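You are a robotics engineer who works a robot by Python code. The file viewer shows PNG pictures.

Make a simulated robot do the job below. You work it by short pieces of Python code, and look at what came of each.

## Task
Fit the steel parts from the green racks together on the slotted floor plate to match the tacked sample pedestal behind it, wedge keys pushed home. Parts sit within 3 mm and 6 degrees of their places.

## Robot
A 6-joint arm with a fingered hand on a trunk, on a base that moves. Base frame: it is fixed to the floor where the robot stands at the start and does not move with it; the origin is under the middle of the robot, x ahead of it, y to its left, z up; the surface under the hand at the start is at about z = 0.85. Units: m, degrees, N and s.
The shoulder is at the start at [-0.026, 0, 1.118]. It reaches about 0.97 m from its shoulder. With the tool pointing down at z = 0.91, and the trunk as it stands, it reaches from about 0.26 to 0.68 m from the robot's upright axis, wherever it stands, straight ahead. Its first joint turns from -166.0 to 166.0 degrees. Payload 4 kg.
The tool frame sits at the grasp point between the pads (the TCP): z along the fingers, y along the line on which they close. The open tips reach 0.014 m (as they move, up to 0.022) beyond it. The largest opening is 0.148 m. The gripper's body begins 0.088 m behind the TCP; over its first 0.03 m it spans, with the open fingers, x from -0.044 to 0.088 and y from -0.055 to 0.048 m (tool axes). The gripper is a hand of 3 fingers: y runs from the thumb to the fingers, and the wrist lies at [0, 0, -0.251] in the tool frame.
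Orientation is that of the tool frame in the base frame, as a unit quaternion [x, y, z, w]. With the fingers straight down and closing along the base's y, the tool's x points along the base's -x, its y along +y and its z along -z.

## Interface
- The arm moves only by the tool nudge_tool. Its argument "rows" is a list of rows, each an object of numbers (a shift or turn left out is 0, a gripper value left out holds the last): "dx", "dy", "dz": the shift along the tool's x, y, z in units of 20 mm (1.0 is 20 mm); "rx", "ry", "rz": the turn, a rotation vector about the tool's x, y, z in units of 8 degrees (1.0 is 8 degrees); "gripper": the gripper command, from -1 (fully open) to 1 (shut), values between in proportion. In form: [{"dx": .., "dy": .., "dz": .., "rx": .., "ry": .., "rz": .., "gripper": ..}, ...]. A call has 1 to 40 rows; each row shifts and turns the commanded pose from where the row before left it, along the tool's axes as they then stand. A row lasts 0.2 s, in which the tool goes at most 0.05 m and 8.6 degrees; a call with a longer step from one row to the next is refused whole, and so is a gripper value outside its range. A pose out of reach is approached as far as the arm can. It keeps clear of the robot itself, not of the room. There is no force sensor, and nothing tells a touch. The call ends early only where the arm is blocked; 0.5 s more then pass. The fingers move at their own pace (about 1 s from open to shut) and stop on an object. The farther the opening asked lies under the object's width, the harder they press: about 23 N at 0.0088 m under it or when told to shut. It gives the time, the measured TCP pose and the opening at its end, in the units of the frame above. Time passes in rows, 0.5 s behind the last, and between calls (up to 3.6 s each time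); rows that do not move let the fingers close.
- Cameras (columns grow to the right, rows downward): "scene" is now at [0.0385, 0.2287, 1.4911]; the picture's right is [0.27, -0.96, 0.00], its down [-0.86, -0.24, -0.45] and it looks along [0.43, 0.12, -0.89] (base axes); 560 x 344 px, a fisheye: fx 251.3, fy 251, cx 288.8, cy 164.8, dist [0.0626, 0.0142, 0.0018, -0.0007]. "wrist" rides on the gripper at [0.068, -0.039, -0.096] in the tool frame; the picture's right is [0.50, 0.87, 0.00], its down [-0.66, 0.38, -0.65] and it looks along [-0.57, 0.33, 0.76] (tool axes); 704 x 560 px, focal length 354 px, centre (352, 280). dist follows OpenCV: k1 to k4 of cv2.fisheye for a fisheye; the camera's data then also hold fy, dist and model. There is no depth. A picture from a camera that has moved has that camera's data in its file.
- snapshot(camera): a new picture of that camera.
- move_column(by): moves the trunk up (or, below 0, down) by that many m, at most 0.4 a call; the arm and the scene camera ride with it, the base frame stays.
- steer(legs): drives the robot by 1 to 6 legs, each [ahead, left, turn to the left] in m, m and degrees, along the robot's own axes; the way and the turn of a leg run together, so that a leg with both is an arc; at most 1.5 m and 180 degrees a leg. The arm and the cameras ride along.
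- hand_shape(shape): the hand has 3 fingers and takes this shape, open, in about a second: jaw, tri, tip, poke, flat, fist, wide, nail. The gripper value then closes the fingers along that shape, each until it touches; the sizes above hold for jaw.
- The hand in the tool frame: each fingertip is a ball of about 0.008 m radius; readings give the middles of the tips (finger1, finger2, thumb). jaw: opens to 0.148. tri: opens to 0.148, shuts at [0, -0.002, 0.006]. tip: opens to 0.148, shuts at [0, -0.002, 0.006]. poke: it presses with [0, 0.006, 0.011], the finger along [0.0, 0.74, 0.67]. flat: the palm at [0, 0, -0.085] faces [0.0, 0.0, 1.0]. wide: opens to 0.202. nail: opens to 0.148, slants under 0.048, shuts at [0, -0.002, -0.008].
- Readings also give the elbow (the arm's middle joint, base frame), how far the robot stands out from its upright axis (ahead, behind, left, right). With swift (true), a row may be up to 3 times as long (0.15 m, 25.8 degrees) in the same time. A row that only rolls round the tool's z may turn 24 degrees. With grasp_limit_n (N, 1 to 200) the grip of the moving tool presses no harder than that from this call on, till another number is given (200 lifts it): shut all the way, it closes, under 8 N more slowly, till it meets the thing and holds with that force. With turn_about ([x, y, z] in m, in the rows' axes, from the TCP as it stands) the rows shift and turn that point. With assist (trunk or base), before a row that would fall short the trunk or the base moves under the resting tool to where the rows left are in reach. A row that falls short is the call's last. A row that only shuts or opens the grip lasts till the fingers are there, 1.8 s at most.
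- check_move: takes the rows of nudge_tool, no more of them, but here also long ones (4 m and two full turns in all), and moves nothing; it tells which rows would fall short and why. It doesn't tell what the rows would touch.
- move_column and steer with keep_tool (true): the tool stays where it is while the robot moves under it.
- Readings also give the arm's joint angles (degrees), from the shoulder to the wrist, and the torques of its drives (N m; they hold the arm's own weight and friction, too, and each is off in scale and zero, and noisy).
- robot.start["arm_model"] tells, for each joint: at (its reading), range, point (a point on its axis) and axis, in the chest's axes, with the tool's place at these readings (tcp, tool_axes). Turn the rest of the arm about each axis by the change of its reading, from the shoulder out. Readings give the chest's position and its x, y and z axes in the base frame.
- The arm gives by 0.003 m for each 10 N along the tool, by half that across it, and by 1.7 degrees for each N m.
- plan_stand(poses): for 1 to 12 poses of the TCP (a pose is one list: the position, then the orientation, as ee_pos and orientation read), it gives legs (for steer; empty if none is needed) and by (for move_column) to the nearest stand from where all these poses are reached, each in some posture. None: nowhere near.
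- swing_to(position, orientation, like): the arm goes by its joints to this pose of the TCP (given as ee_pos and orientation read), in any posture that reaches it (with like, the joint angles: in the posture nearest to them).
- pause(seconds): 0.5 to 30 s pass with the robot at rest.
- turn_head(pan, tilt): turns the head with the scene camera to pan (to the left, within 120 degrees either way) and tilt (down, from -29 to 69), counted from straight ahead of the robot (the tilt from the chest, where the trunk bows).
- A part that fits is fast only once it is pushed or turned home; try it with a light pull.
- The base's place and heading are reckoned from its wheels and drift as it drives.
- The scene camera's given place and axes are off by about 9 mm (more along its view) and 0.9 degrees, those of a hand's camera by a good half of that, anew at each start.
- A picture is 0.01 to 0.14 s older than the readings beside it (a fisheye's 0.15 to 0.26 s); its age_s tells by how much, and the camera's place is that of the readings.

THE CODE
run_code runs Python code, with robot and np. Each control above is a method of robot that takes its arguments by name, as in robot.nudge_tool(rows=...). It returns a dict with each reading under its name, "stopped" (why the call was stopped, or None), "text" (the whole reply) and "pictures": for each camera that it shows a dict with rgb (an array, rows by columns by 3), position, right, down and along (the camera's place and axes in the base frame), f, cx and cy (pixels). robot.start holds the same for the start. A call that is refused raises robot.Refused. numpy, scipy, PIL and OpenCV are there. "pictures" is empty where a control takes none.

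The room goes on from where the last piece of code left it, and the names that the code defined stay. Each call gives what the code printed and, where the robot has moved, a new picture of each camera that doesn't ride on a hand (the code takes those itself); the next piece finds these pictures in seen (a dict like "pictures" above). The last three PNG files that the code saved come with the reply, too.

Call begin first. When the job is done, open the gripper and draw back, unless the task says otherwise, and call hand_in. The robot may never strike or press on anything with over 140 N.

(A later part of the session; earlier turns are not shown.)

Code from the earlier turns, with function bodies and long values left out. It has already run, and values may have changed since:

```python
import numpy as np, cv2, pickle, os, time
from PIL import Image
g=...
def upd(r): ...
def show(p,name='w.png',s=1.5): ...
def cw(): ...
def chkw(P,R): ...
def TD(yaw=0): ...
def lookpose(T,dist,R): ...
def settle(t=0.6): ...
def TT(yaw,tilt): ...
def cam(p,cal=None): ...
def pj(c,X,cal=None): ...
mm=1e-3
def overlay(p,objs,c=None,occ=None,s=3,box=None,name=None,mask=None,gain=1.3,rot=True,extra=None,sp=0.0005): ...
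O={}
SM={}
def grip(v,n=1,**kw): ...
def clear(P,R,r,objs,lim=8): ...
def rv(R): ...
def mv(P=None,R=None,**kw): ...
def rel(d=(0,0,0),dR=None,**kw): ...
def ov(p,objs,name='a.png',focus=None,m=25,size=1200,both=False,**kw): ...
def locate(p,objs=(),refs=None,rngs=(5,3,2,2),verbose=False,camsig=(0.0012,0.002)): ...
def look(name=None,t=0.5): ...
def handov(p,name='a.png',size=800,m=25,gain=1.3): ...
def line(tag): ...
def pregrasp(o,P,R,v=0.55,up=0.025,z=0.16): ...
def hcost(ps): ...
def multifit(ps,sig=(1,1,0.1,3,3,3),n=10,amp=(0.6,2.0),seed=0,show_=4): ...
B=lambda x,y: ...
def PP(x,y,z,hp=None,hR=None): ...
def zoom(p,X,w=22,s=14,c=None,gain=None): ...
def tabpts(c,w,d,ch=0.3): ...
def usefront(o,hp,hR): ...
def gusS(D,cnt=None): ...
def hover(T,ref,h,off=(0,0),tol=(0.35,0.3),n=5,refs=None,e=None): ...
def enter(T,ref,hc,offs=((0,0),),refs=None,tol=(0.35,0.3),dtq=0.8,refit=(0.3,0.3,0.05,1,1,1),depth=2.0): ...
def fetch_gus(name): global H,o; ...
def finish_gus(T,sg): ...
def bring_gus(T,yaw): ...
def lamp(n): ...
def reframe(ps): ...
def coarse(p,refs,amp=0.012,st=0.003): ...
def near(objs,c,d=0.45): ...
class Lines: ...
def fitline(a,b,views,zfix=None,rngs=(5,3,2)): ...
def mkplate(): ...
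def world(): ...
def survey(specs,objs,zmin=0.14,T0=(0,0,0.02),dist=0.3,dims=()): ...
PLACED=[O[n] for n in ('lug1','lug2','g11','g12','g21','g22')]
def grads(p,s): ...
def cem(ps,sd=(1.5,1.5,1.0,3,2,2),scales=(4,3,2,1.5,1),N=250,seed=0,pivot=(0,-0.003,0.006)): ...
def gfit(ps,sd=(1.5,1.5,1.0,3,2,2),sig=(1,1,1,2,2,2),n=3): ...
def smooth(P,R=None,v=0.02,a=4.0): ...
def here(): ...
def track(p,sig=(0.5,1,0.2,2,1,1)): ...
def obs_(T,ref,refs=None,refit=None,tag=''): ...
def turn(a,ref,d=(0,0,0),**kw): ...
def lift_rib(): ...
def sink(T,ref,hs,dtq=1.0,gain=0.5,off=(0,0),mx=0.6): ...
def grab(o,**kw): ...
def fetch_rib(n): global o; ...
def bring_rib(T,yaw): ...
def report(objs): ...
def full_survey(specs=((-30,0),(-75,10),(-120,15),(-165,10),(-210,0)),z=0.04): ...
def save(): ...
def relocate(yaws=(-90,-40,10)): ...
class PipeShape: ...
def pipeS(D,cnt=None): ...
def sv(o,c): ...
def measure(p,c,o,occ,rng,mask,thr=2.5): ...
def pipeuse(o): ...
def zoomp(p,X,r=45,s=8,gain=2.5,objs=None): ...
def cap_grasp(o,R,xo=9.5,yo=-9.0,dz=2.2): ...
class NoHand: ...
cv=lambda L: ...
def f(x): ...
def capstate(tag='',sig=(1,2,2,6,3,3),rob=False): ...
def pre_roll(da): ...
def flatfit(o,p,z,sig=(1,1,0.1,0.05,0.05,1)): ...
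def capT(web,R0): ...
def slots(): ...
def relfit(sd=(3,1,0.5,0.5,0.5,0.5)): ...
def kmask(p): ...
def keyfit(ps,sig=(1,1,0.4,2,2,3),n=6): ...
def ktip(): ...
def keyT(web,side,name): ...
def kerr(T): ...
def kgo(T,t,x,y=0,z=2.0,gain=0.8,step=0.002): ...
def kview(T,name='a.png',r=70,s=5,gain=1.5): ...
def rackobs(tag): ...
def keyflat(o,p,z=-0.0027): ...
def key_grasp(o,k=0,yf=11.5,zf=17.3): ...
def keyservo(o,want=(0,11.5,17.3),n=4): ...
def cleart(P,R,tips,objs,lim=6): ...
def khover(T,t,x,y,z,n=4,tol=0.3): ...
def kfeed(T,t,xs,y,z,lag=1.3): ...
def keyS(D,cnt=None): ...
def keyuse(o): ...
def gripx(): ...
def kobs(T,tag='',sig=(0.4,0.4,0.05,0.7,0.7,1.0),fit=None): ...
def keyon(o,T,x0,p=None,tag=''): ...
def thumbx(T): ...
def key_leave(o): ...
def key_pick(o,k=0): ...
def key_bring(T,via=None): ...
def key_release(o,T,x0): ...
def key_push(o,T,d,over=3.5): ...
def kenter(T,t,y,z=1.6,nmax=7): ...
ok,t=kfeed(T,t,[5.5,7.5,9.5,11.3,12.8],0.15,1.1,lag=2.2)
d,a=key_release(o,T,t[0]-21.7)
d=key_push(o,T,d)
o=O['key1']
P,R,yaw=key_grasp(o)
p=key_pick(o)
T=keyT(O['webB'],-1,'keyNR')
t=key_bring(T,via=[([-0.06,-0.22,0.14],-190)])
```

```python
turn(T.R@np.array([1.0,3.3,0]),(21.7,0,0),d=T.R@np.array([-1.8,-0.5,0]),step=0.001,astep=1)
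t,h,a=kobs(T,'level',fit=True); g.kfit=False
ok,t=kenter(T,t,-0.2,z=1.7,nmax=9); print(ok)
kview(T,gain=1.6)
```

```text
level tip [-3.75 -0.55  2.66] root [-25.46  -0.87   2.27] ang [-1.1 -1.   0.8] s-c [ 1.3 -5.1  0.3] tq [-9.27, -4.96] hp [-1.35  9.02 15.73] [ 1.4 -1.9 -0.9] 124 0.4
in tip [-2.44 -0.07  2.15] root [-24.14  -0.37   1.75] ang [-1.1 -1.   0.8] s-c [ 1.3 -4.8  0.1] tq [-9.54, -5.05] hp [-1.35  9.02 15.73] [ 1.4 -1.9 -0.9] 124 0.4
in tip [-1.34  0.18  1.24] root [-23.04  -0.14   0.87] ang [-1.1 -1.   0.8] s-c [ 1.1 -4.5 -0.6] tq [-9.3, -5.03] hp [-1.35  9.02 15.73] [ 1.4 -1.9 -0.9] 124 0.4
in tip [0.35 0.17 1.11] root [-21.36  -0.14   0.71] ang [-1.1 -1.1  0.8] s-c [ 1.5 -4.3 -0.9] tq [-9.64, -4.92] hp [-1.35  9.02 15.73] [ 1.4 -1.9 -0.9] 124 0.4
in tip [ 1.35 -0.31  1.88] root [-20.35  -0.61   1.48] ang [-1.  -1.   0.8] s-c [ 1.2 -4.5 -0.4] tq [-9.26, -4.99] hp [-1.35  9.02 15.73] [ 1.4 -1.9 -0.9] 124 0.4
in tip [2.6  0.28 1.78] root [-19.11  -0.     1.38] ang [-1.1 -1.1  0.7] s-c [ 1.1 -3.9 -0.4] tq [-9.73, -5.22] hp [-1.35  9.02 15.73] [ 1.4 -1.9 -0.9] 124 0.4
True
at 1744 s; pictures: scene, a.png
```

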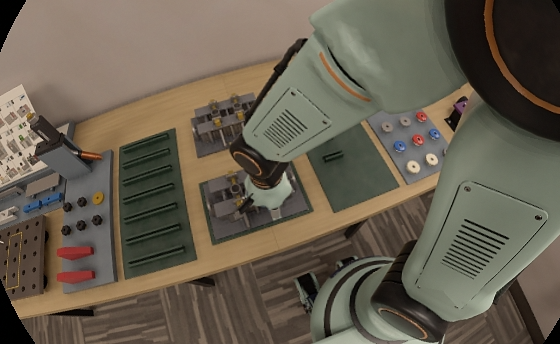

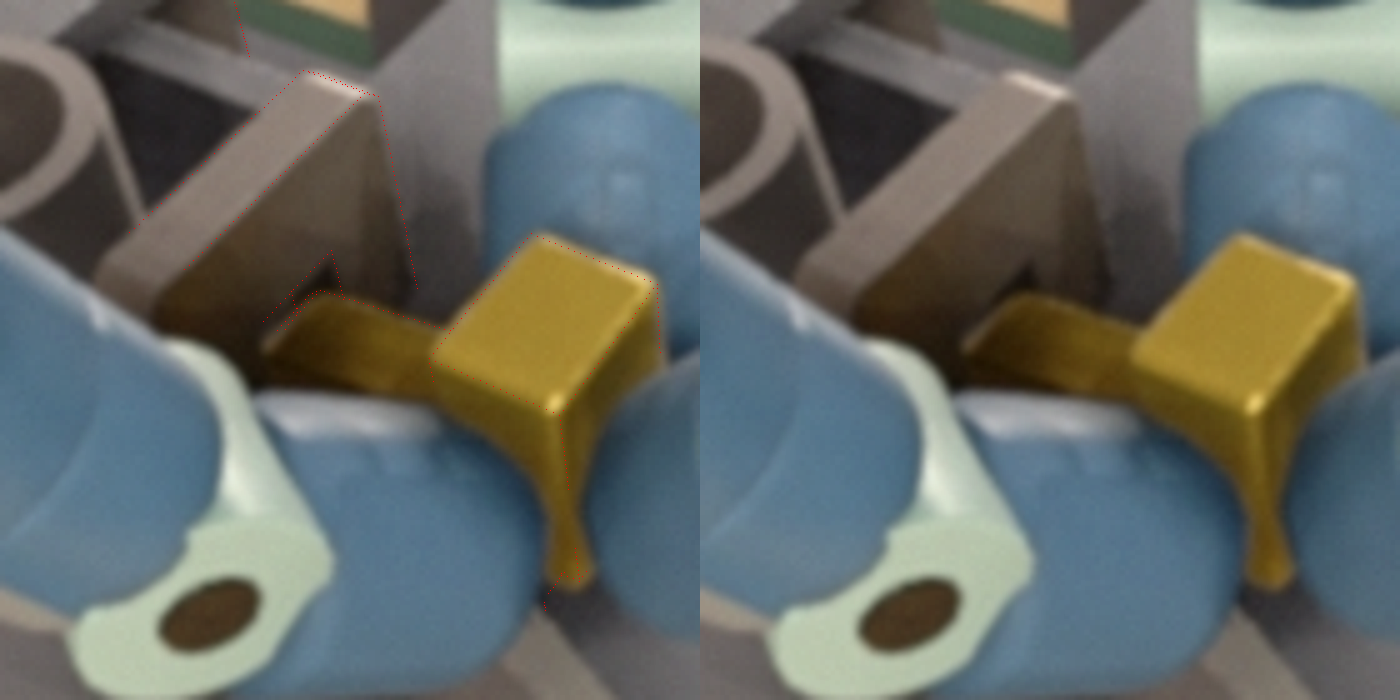

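```python
ok,t=kfeed(T,t,[4.8,7,9,11,12.4],0.0,1.1,lag=2.2)
print(cleart(g.P,g.R,g.last['fingertips'],PLACED),clear(g.P,g.R,0.021,PLACED,6))
assert ok and t[0]>10
d,a=key_release(o,T,t[0]-21.7); Image.fromarray(a).save('b.png')
rel([0,0,(10.8-thumbx(T)[2])*mm],step=0.001); d=keyon(o,T,d[0],tag='raised')
d=key_push(o,T,d,over=3.0); kview(T,gain=1.5)
```

```text
feed 4.8 tip [ 5.33 -0.3   1.57] root [-16.38  -0.56   1.26] ang [-1.2 -0.8  0.7] s-c [ 1.7 -4.4 -0.2] tq [-9.58, -5.23] hp [-1.35  9.02 15.73] [ 1.4 -1.9 -0.9] 124 0.4
feed 7.0 tip [ 7.24 -0.21  1.55] root [-14.47  -0.54   1.14] ang [-1.1 -1.1  0.9] s-c [ 1.3 -4.5 -0.2] tq [-9.71, -5.13] hp [-1.35  9.02 15.73] [ 1.4 -1.9 -0.9] 124 0.4
feed 9.0 tip [ 9.38 -0.45  1.13] root [-12.33  -0.75   0.73] ang [-1.1 -1.1  0.8] s-c [ 1.5 -4.8 -0.4] tq [-9.87, -4.94] hp [-1.35  9.02 15.73] [ 1.4 -1.9 -0.9] 124 0.4
feed 11.0 tip [11.01  0.14  1.14] root [-10.69  -0.22   0.54] ang [-1.  -1.6  0.9] s-c [ 1.  -4.5 -0.7] tq [-10.0, -5.71] hp [-1.35  9.02 15.73] [ 1.4 -1.9 -0.9] 124 0.4
feed 12.4 tip [12.63 -0.37  0.9 ] root [-9.08 -0.65  0.5 ] ang [-1.1 -1.1  0.7] s-c [ 1.3 -4.8 -0.6] tq [-9.92, -4.98] hp [-1.35  9.02 15.73] [ 1.4 -1.9 -0.9] 124 0.4
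{'webB': (1.2, 'f2', 5), 'cap2': (3.3, 'f2', 0)} {'webB': (np.float64(0.9), 'f2', 0), 'cap2': (np.float64(2.0), 'f2', 0)}
let go key1 root [-9.47  0.51 -0.02] [-0.1 -0.5 -1.2] 146 0.42 s-c [ 1.3 -4.7 -0.3] tq [-0.8, -9.9, 1.15, -4.84] [0.0005, -0.0221, 0.0053]
{'webB': (np.float64(1.4), 'f2', 0), 'cap2': (np.float64(2.3), 'f2', 0)}
spread key1 root [-9.03  0.33  0.07] [ 0.   0.2 -0.1] 137 0.25 s-c [ 1.2 -4.7 -0.4] tq [-0.72, -9.72, 1.16, -4.92] [0.0004, -0.0324, 0.0057]
raised key1 root [-9.01  0.35  0.07] [ 0.   0.2 -0.1] 135 0.28 s-c [ 1.4 -4.1 -0.4] tq [-0.82, -9.55, 1.23, -5.04] [0.0004, -0.0324, 0.0057]
thumb [-42.8   1.7  10.9]
10 {'webB': (5.0, 'f2', 0), 'cap2': (4.4, 'f1', 0)}
20 {'cap2': (4.3, 'f1', 0)}
35 {'webB': (7.8, 'th', 0), 'pipe1': (6.2, 'f2', 0), 'cap2': (2.9, 'th', 0)}
near key1 root [-9.03 -0.03  0.05] [-0.   0.4 -0.7] 146 0.36 s-c [ 1.1 -4.6  0.2] tq [-0.86, -10.56, 0.99, -5.1] [0.0004, -0.0324, 0.0057]
push -8.4 key1 root [-7.52 -0.01  0.  ] [-0.1  0.3 -0.4] 134 0.45 s-c [ 1.3 -4.7  0.3] tq [-0.95, -10.73, 1.11, -5.01] [0.0004, -0.0324, 0.0057]
push -5.4 key1 root [-4.68 -0.07 -0.02] [-0.1 -0.   0.1] 145 0.44 s-c [ 1.  -4.6  0.5] tq [-0.8, -10.97, 1.12, -5.2] [0.0004, -0.0324, 0.0057]
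push -2.4 key1 root [-2.66 -0.43  0.05] [-0.1 -0.1  0.9] 154 0.51 s-c [ 0.1 -5.   0.4] tq [-0.74, -10.85, 1.15, -5.21] [0.0004, -0.0324, 0.0057]
push -0.6 key1 root [-0.66 -0.18  0.03] [-0.1 -0.1  0.9] 152 0.54 s-c [ 0.3 -4.8  0.4] tq [-0.81, -10.94, 1.1, -5.39] [0.0004, -0.0324, 0.0057]
push 1.2 key1 root [ 1.45 -0.1   0.04] [-0.1  0.2  0.9] 120 0.48 s-c [ 0.9 -4.9 -0.6] tq [-0.68, -11.17, 0.96, -5.26] [0.0004, -0.0324, 0.0057]
push 3.0 key1 root [ 2.46 -0.04  0.04] [-0.1  0.3  0.9] 115 0.61 s-c [ 0.9 -4.8 -0.1] tq [-0.67, -11.13, 1.12, -5.92] [-0.0002, -0.0327, 0.006]
free key1 root [0.41 0.03 0.04] [-0.1 -0.3  0.2] 129 0.35 s-c [ 0.4 -5.1  0.5] tq [-0.82, -10.28, 1.1, -5.33] [0.0003, -0.0319, 0.0064]
at 1771 s; pictures: scene, b.png, a.png
```

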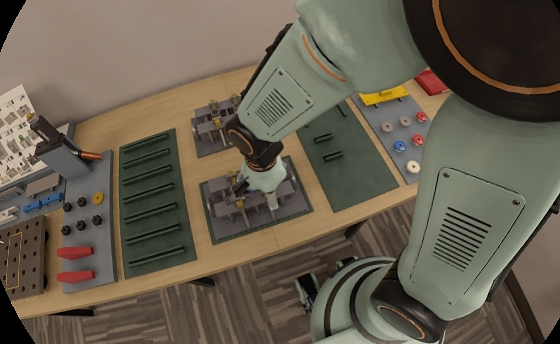

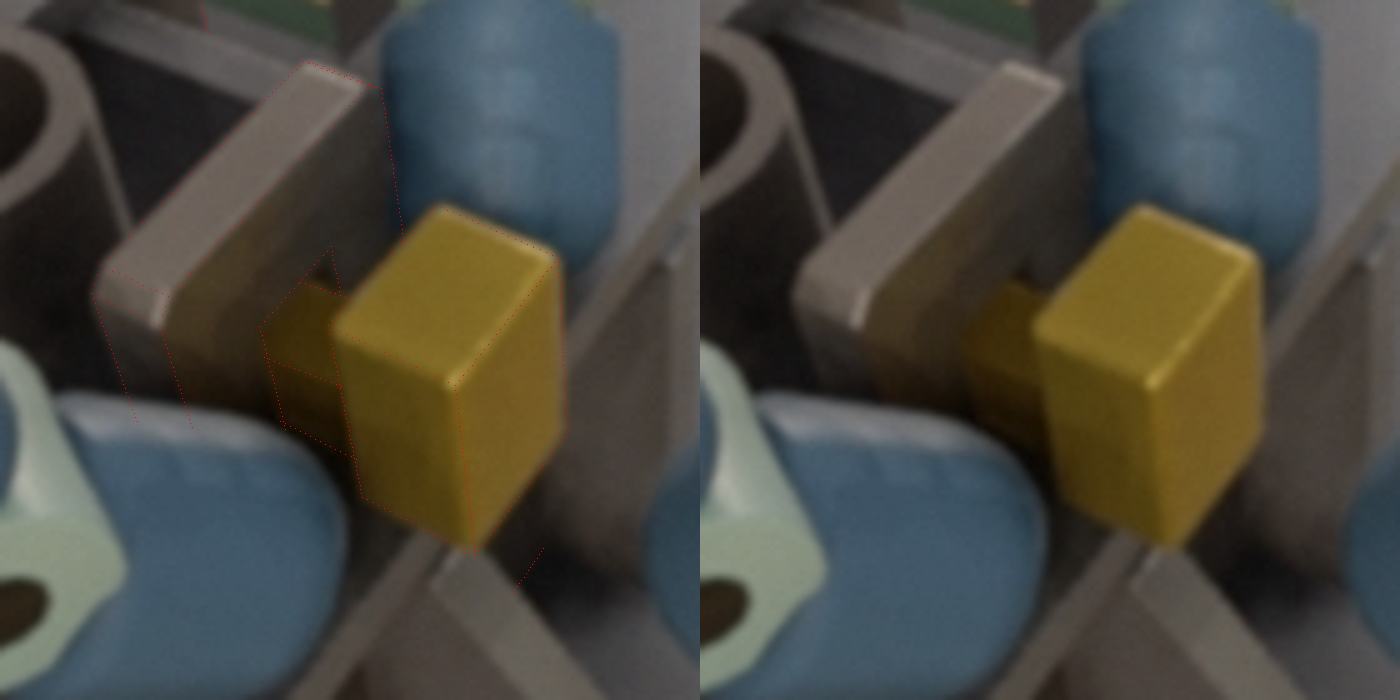

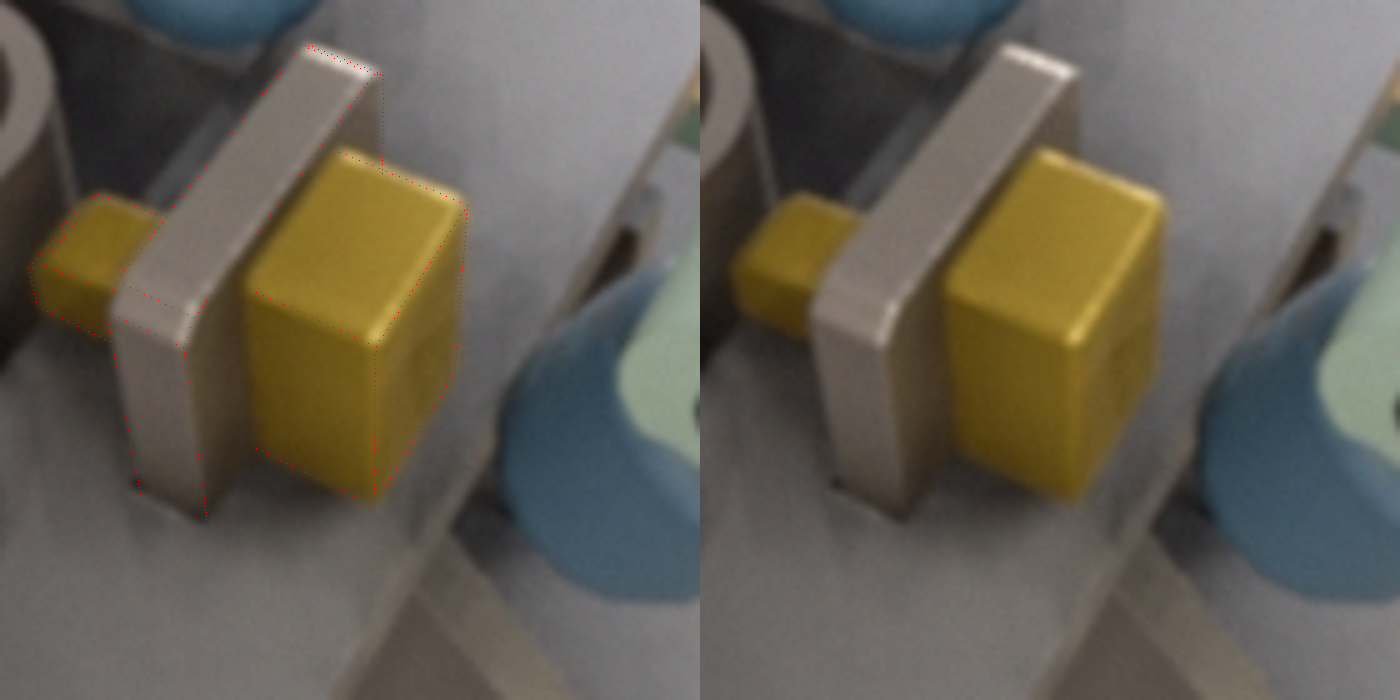

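```python
key_leave(o); rel([0,0,0.03])
for k in ('key1','key2','key3','key4'): O[k].use=np.ones(len(O[k].shape.X),bool)
mv([0,0,0.18],TD(0),astep=8)
vs=full_survey(specs=((90,0),(45,10),(0,15),(-45,10),(-90,0),(-135,10),(-180,15)))
print()
sm=list(SM.values())
for q in PLACED:
    c=[m for m in sm if m.kind==q.kind]; m=min(c,key=lambda m:np.linalg.norm(m.p-[0.2702,0,0]-q.p))
    up=1 if q.kind in('cap','pipe') else 2
    tilt=np.degrees(np.arccos(np.clip(q.R[:,up]@m.R[:,up],-1,1))); yaw=0 if q.kind=='pipe' else np.degrees(np.arccos(np.clip(abs(q.R[:,0]@m.R[:,0]) if q.kind in('cap','web','rib','lug') else q.R[:,0]@m.R[:,0],-1,1)))
    print('%-6s vs %-6s d mm'%(q.name,m.name),np.round((q.p-m.p+[0.2702,0,0])*1000,1),'tilt %.1f yaw %.1f'%(tilt,yaw))
print(len(PLACED),len(sm))
ov(vs[4],[], 'a.png',focus=PLACED,m=20,size=1300,gain=1.3)
```

```text
lug1   [  0.5 116.    0.6] [ 0.1 -0.1 -1.5] 572 0.25
lug2   [   0.5 -115.8    0.5] [-0.1  0.3 -0.7] 567 0.24
g11    [55.9 34.9 -0.3] [-0.3  0.6  0.6] 302 0.26
g12    [ 55.4 -35.2   0.6] [0.1 0.4 1. ] 288 0.24
g21    [-55.5  35.    0.3] [-0.6 -0.5 -0.9] 474 0.16
g22    [-55.4 -34.8   0.2] [-0.4 -0.6 -0.4] 407 0.17
webA   [35.3  0.6 -0.1] [ 0.1 -0.1  0.1] 648 0.33
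webB   [-34.6  -0.3   0.2] [ 0.  -0.1  0.1] 697 0.3
rib1   [ 0.3 69.7  0.3] [-0.1  0.6  0.1] 308 0.29
rib2   [  0.8 -69.    0. ] [ 0.7 -0.1  0.4] 305 0.36
rib3   [0.5 0.4 0.3] [0.1 0.1 0.4] 326 0.29
pipe2  [-0.  35.2 -4.6] [ 0.1  0.1 -0. ] 902 0.2
pipe1  [ -0.7 -34.9  -4.7] [-0.2  0.4  0. ] 902 0.23
cap1   [34.8  0.6 60.5] [0.  0.8 0.1] 961 0.21
cap2   [-34.4  -0.3  60.7] [ 0.1 -0.4  0. ] 978 0.21
key4   [38.1 35.2 66.9] [ 0.6 -0.   0.6] 952 0.31
key2   [ 38.1 -34.2  66.8] [0.  0.2 0.3] 915 0.27
key3   [-37.5  35.2  66.8] [ 0.1 -0.8 -0.2] 1050 0.37
key1   [-37.4 -34.8  66.7] [ 0.2 -0.7 -0.3] 1027 0.27

lug1   vs lugL   d mm [ 0.6 -0.2  0.2] tilt 0.1 yaw 1.5
lug2   vs lugR   d mm [0.5 0.4 0.4] tilt 0.3 yaw 0.7
g11    vs gusFL  d mm [ 0.4 -0.5 -1.4] tilt 0.6 yaw 0.7
g12    vs gusFR  d mm [-0.1 -0.9 -0.1] tilt 0.3 yaw 1.0
g21    vs gusNL  d mm [-0.3 -0.2  0.4] tilt 0.9 yaw 1.1
g22    vs gusNR  d mm [-0.4  0.3  0.3] tilt 0.6 yaw 0.7
webA   vs webF   d mm [0.1 0.7 0.3] tilt 0.2 yaw 0.2
webB   vs webN   d mm [ 0.5 -0.2  0.1] tilt 0.1 yaw 0.1
rib1   vs ribL   d mm [ 0.3 -0.2  0.7] tilt 0.4 yaw 0.5
rib2   vs ribR   d mm [0.8 1.2 0.7] tilt 0.7 yaw 0.4
rib3   vs ribM   d mm [0.6 0.2 0.9] tilt 0.3 yaw 0.5
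pipe2  vs pipeL  d mm [-0.   0.4  0.4] tilt 0.2 yaw 0.0
pipe1  vs pipeR  d mm [-0.8  0.2  0.4] tilt 0.5 yaw 0.0
cap1   vs capF   d mm [-0.2  0.7 -0.1] tilt 0.5 yaw 0.1
cap2   vs capN   d mm [ 0.6 -0.1 -0.1] tilt 0.1 yaw 0.1
key4   vs keyFL  d mm [-0.1  0.3 -0.2] tilt 0.6 yaw 0.5
key2   vs keyFR  d mm [-0.2  1.  -0.1] tilt 0.3 yaw 0.3
key3   vs keyNL  d mm [ 0.6  0.3 -0.2] tilt 0.4 yaw 0.5
key1   vs keyNR  d mm [ 0.6  0.4 -0.2] tilt 0.3 yaw 0.4
19 19
at 1796 s; pictures: scene, a.png
```

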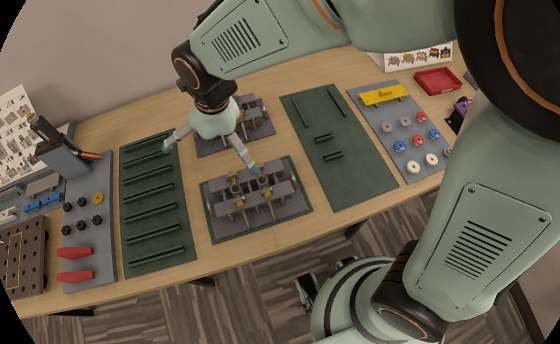

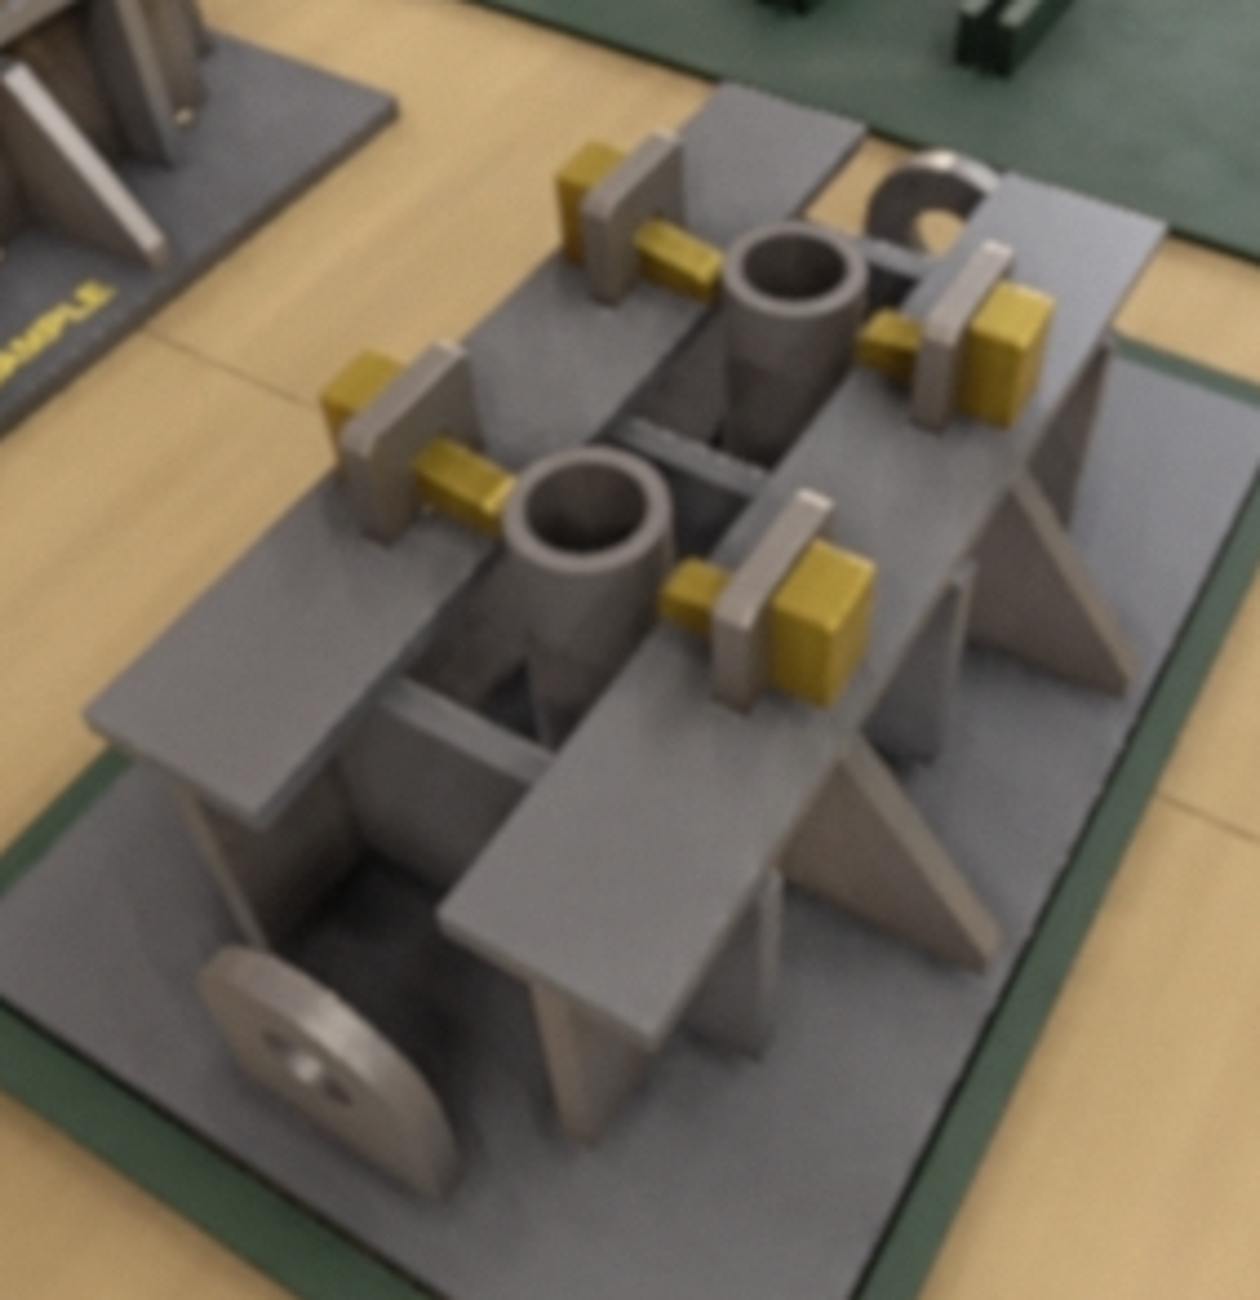

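```python
rel([0,0,0.03]); rows_=[]
for u0,refs in ((0.0,g.refs),(0.2702,list(SM.values()))):
    row=[]
    for du in (-0.038,0.038):
        R=TT(-123,12); P,R=lookpose([u0+du,0,0.08],0.2,R); assert P[2]>0.135 and not clear(P,R,0.11,world(),15),P
        t_=chkw(P,R); assert t_.startswith('every'),t_
        mv(P,R,astep=8); p=look(t=0.8); locate(p,[],refs)
        for v in (0.035,-0.035):
            uv=pj(cam(p),[u0+du*0.9,v,0.08])[0]; r_=48
            row.append(cv2.resize(overlay(p,[],s=4,box=(uv[0]-r_,uv[1]-r_,uv[0]+r_,uv[1]+r_),gain=1.3),(380,380)))
    rows_.append(np.hstack(row))
Image.fromarray(np.vstack(rows_)).save('a.png')
```

```text
at 1806 s; pictures: scene, a.png
```

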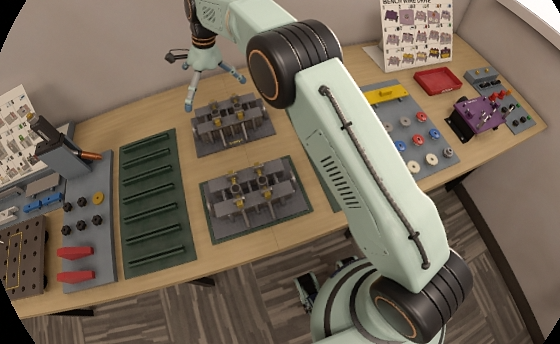

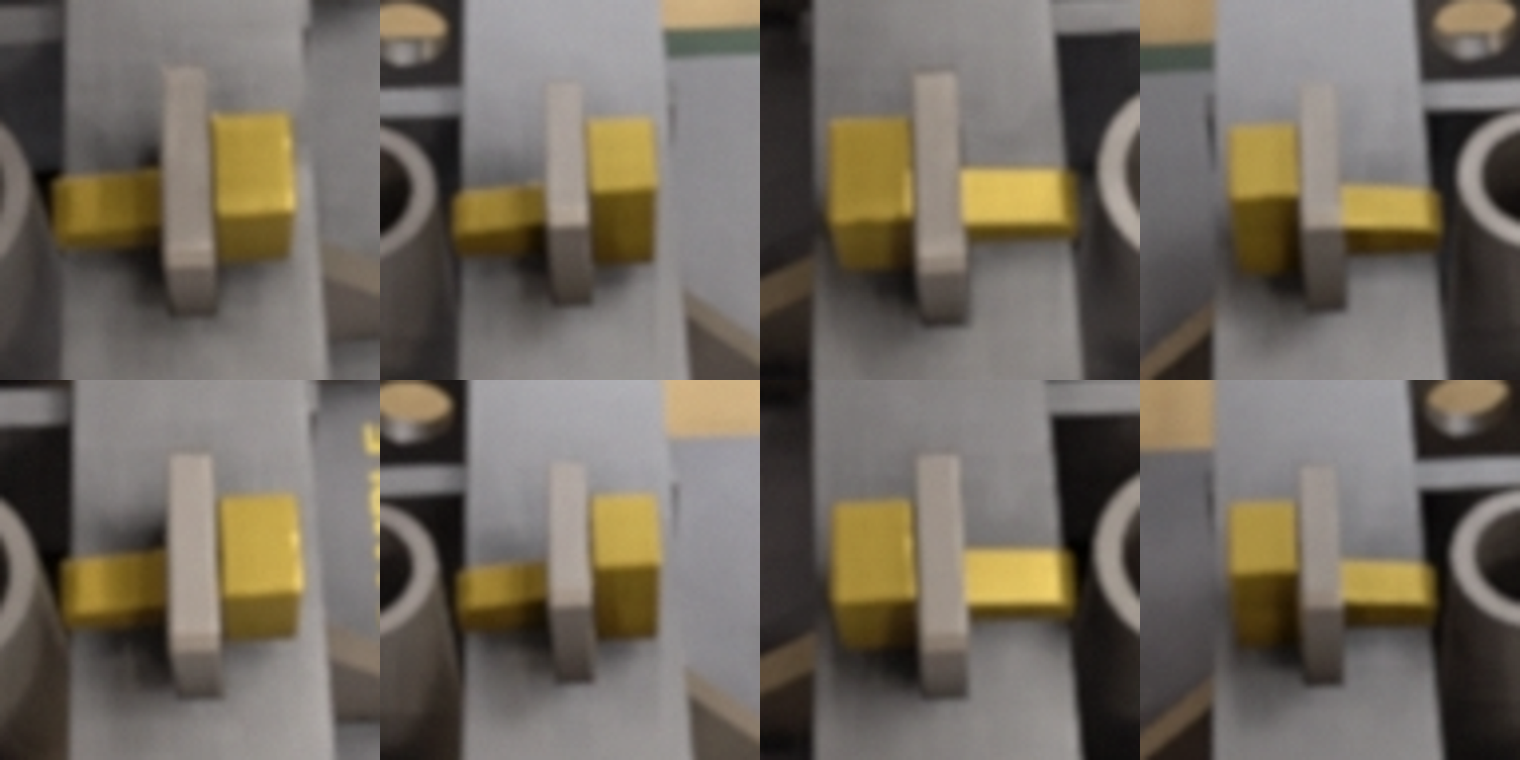

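```python
rel([0,0,0.08]); upd(robot.hand_shape(shape='jaw')); grip(-1.0)
P=np.array([-0.03,-0.24,0.27]); R=TD(-30); print(chkw(P,R)[:80]); mv(P,R,astep=8); settle(3.0)
p=look(); show(p,'w.png',1.3); r=robot.snapshot(camera='scene'); show(r['pictures']['scene'],'s.png',2.2)
show(robot.start['pictures']['scene'],'s0.png',2.2); print(g.last['gripper_width'],g.last['ee_pos'])
```

```text
every row is in reach
fingertips at the last pose, as now bent (base frame): [[0
0.1478 [0.5241, -0.0341, 1.127]
at 1815 s; pictures: scene, w.png, s.png, s0.png
```

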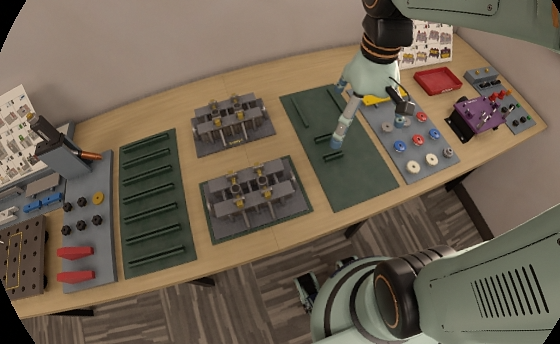

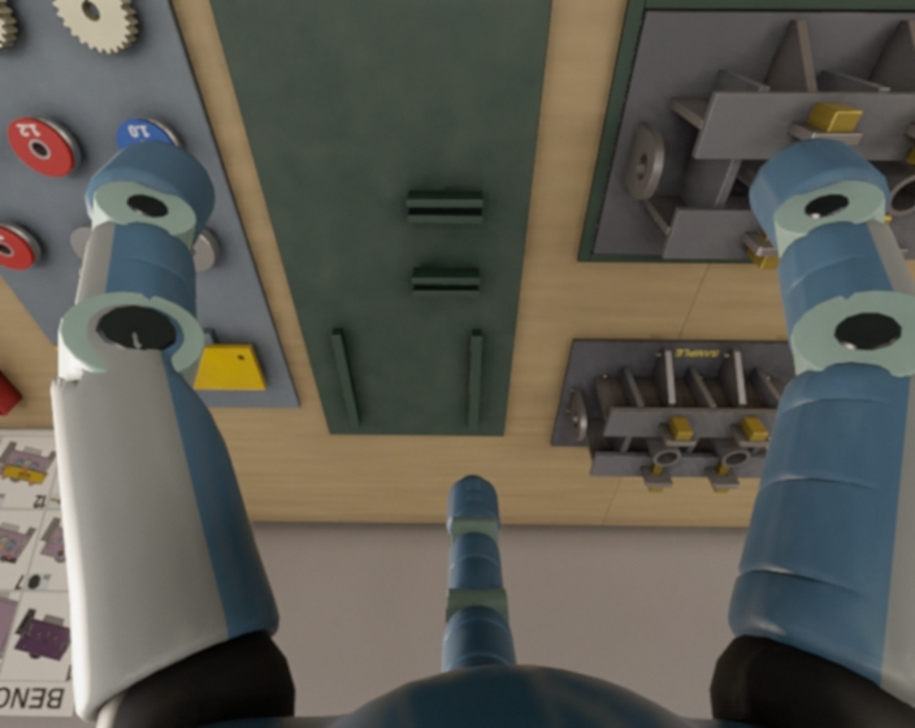

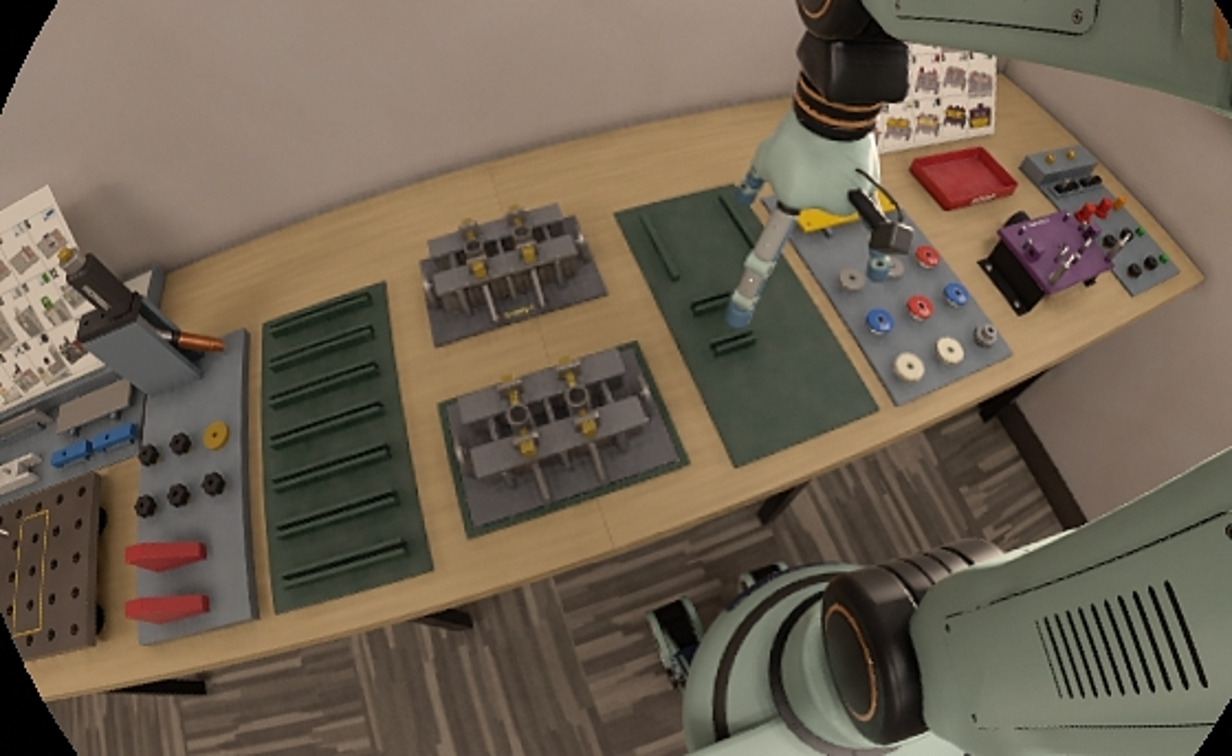

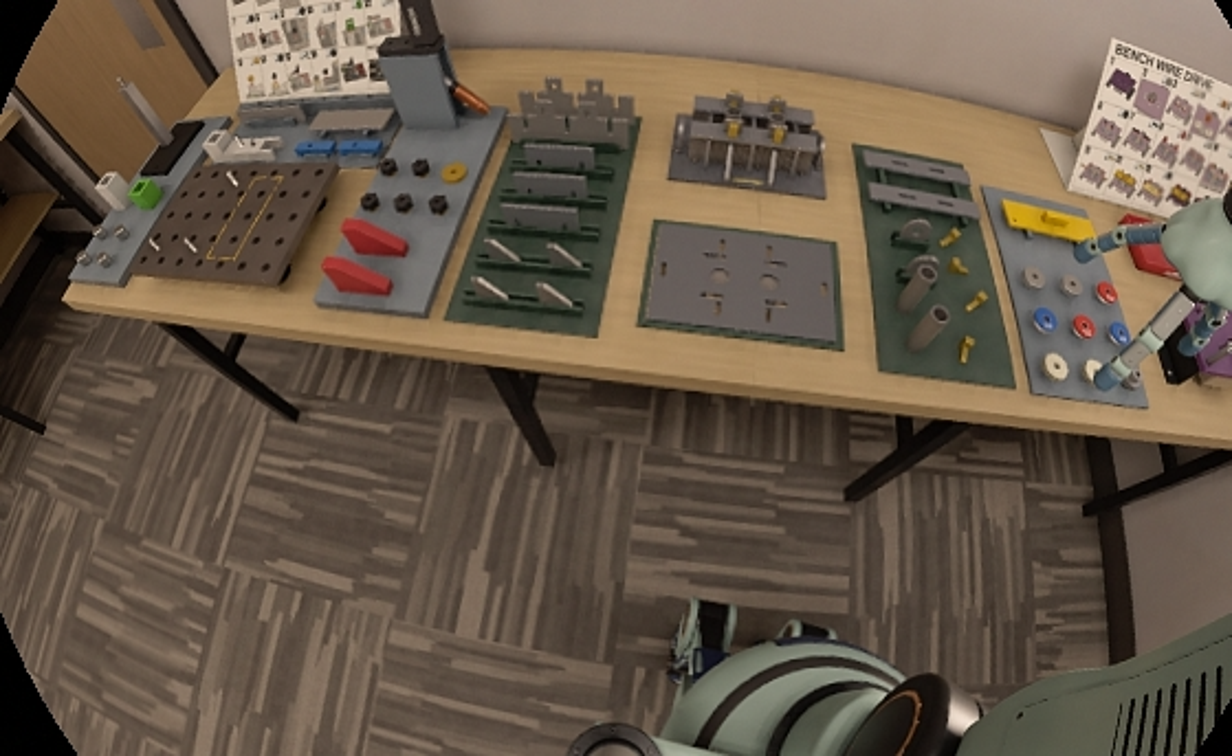

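Request:
hand_in()

```text
Handed in.
```

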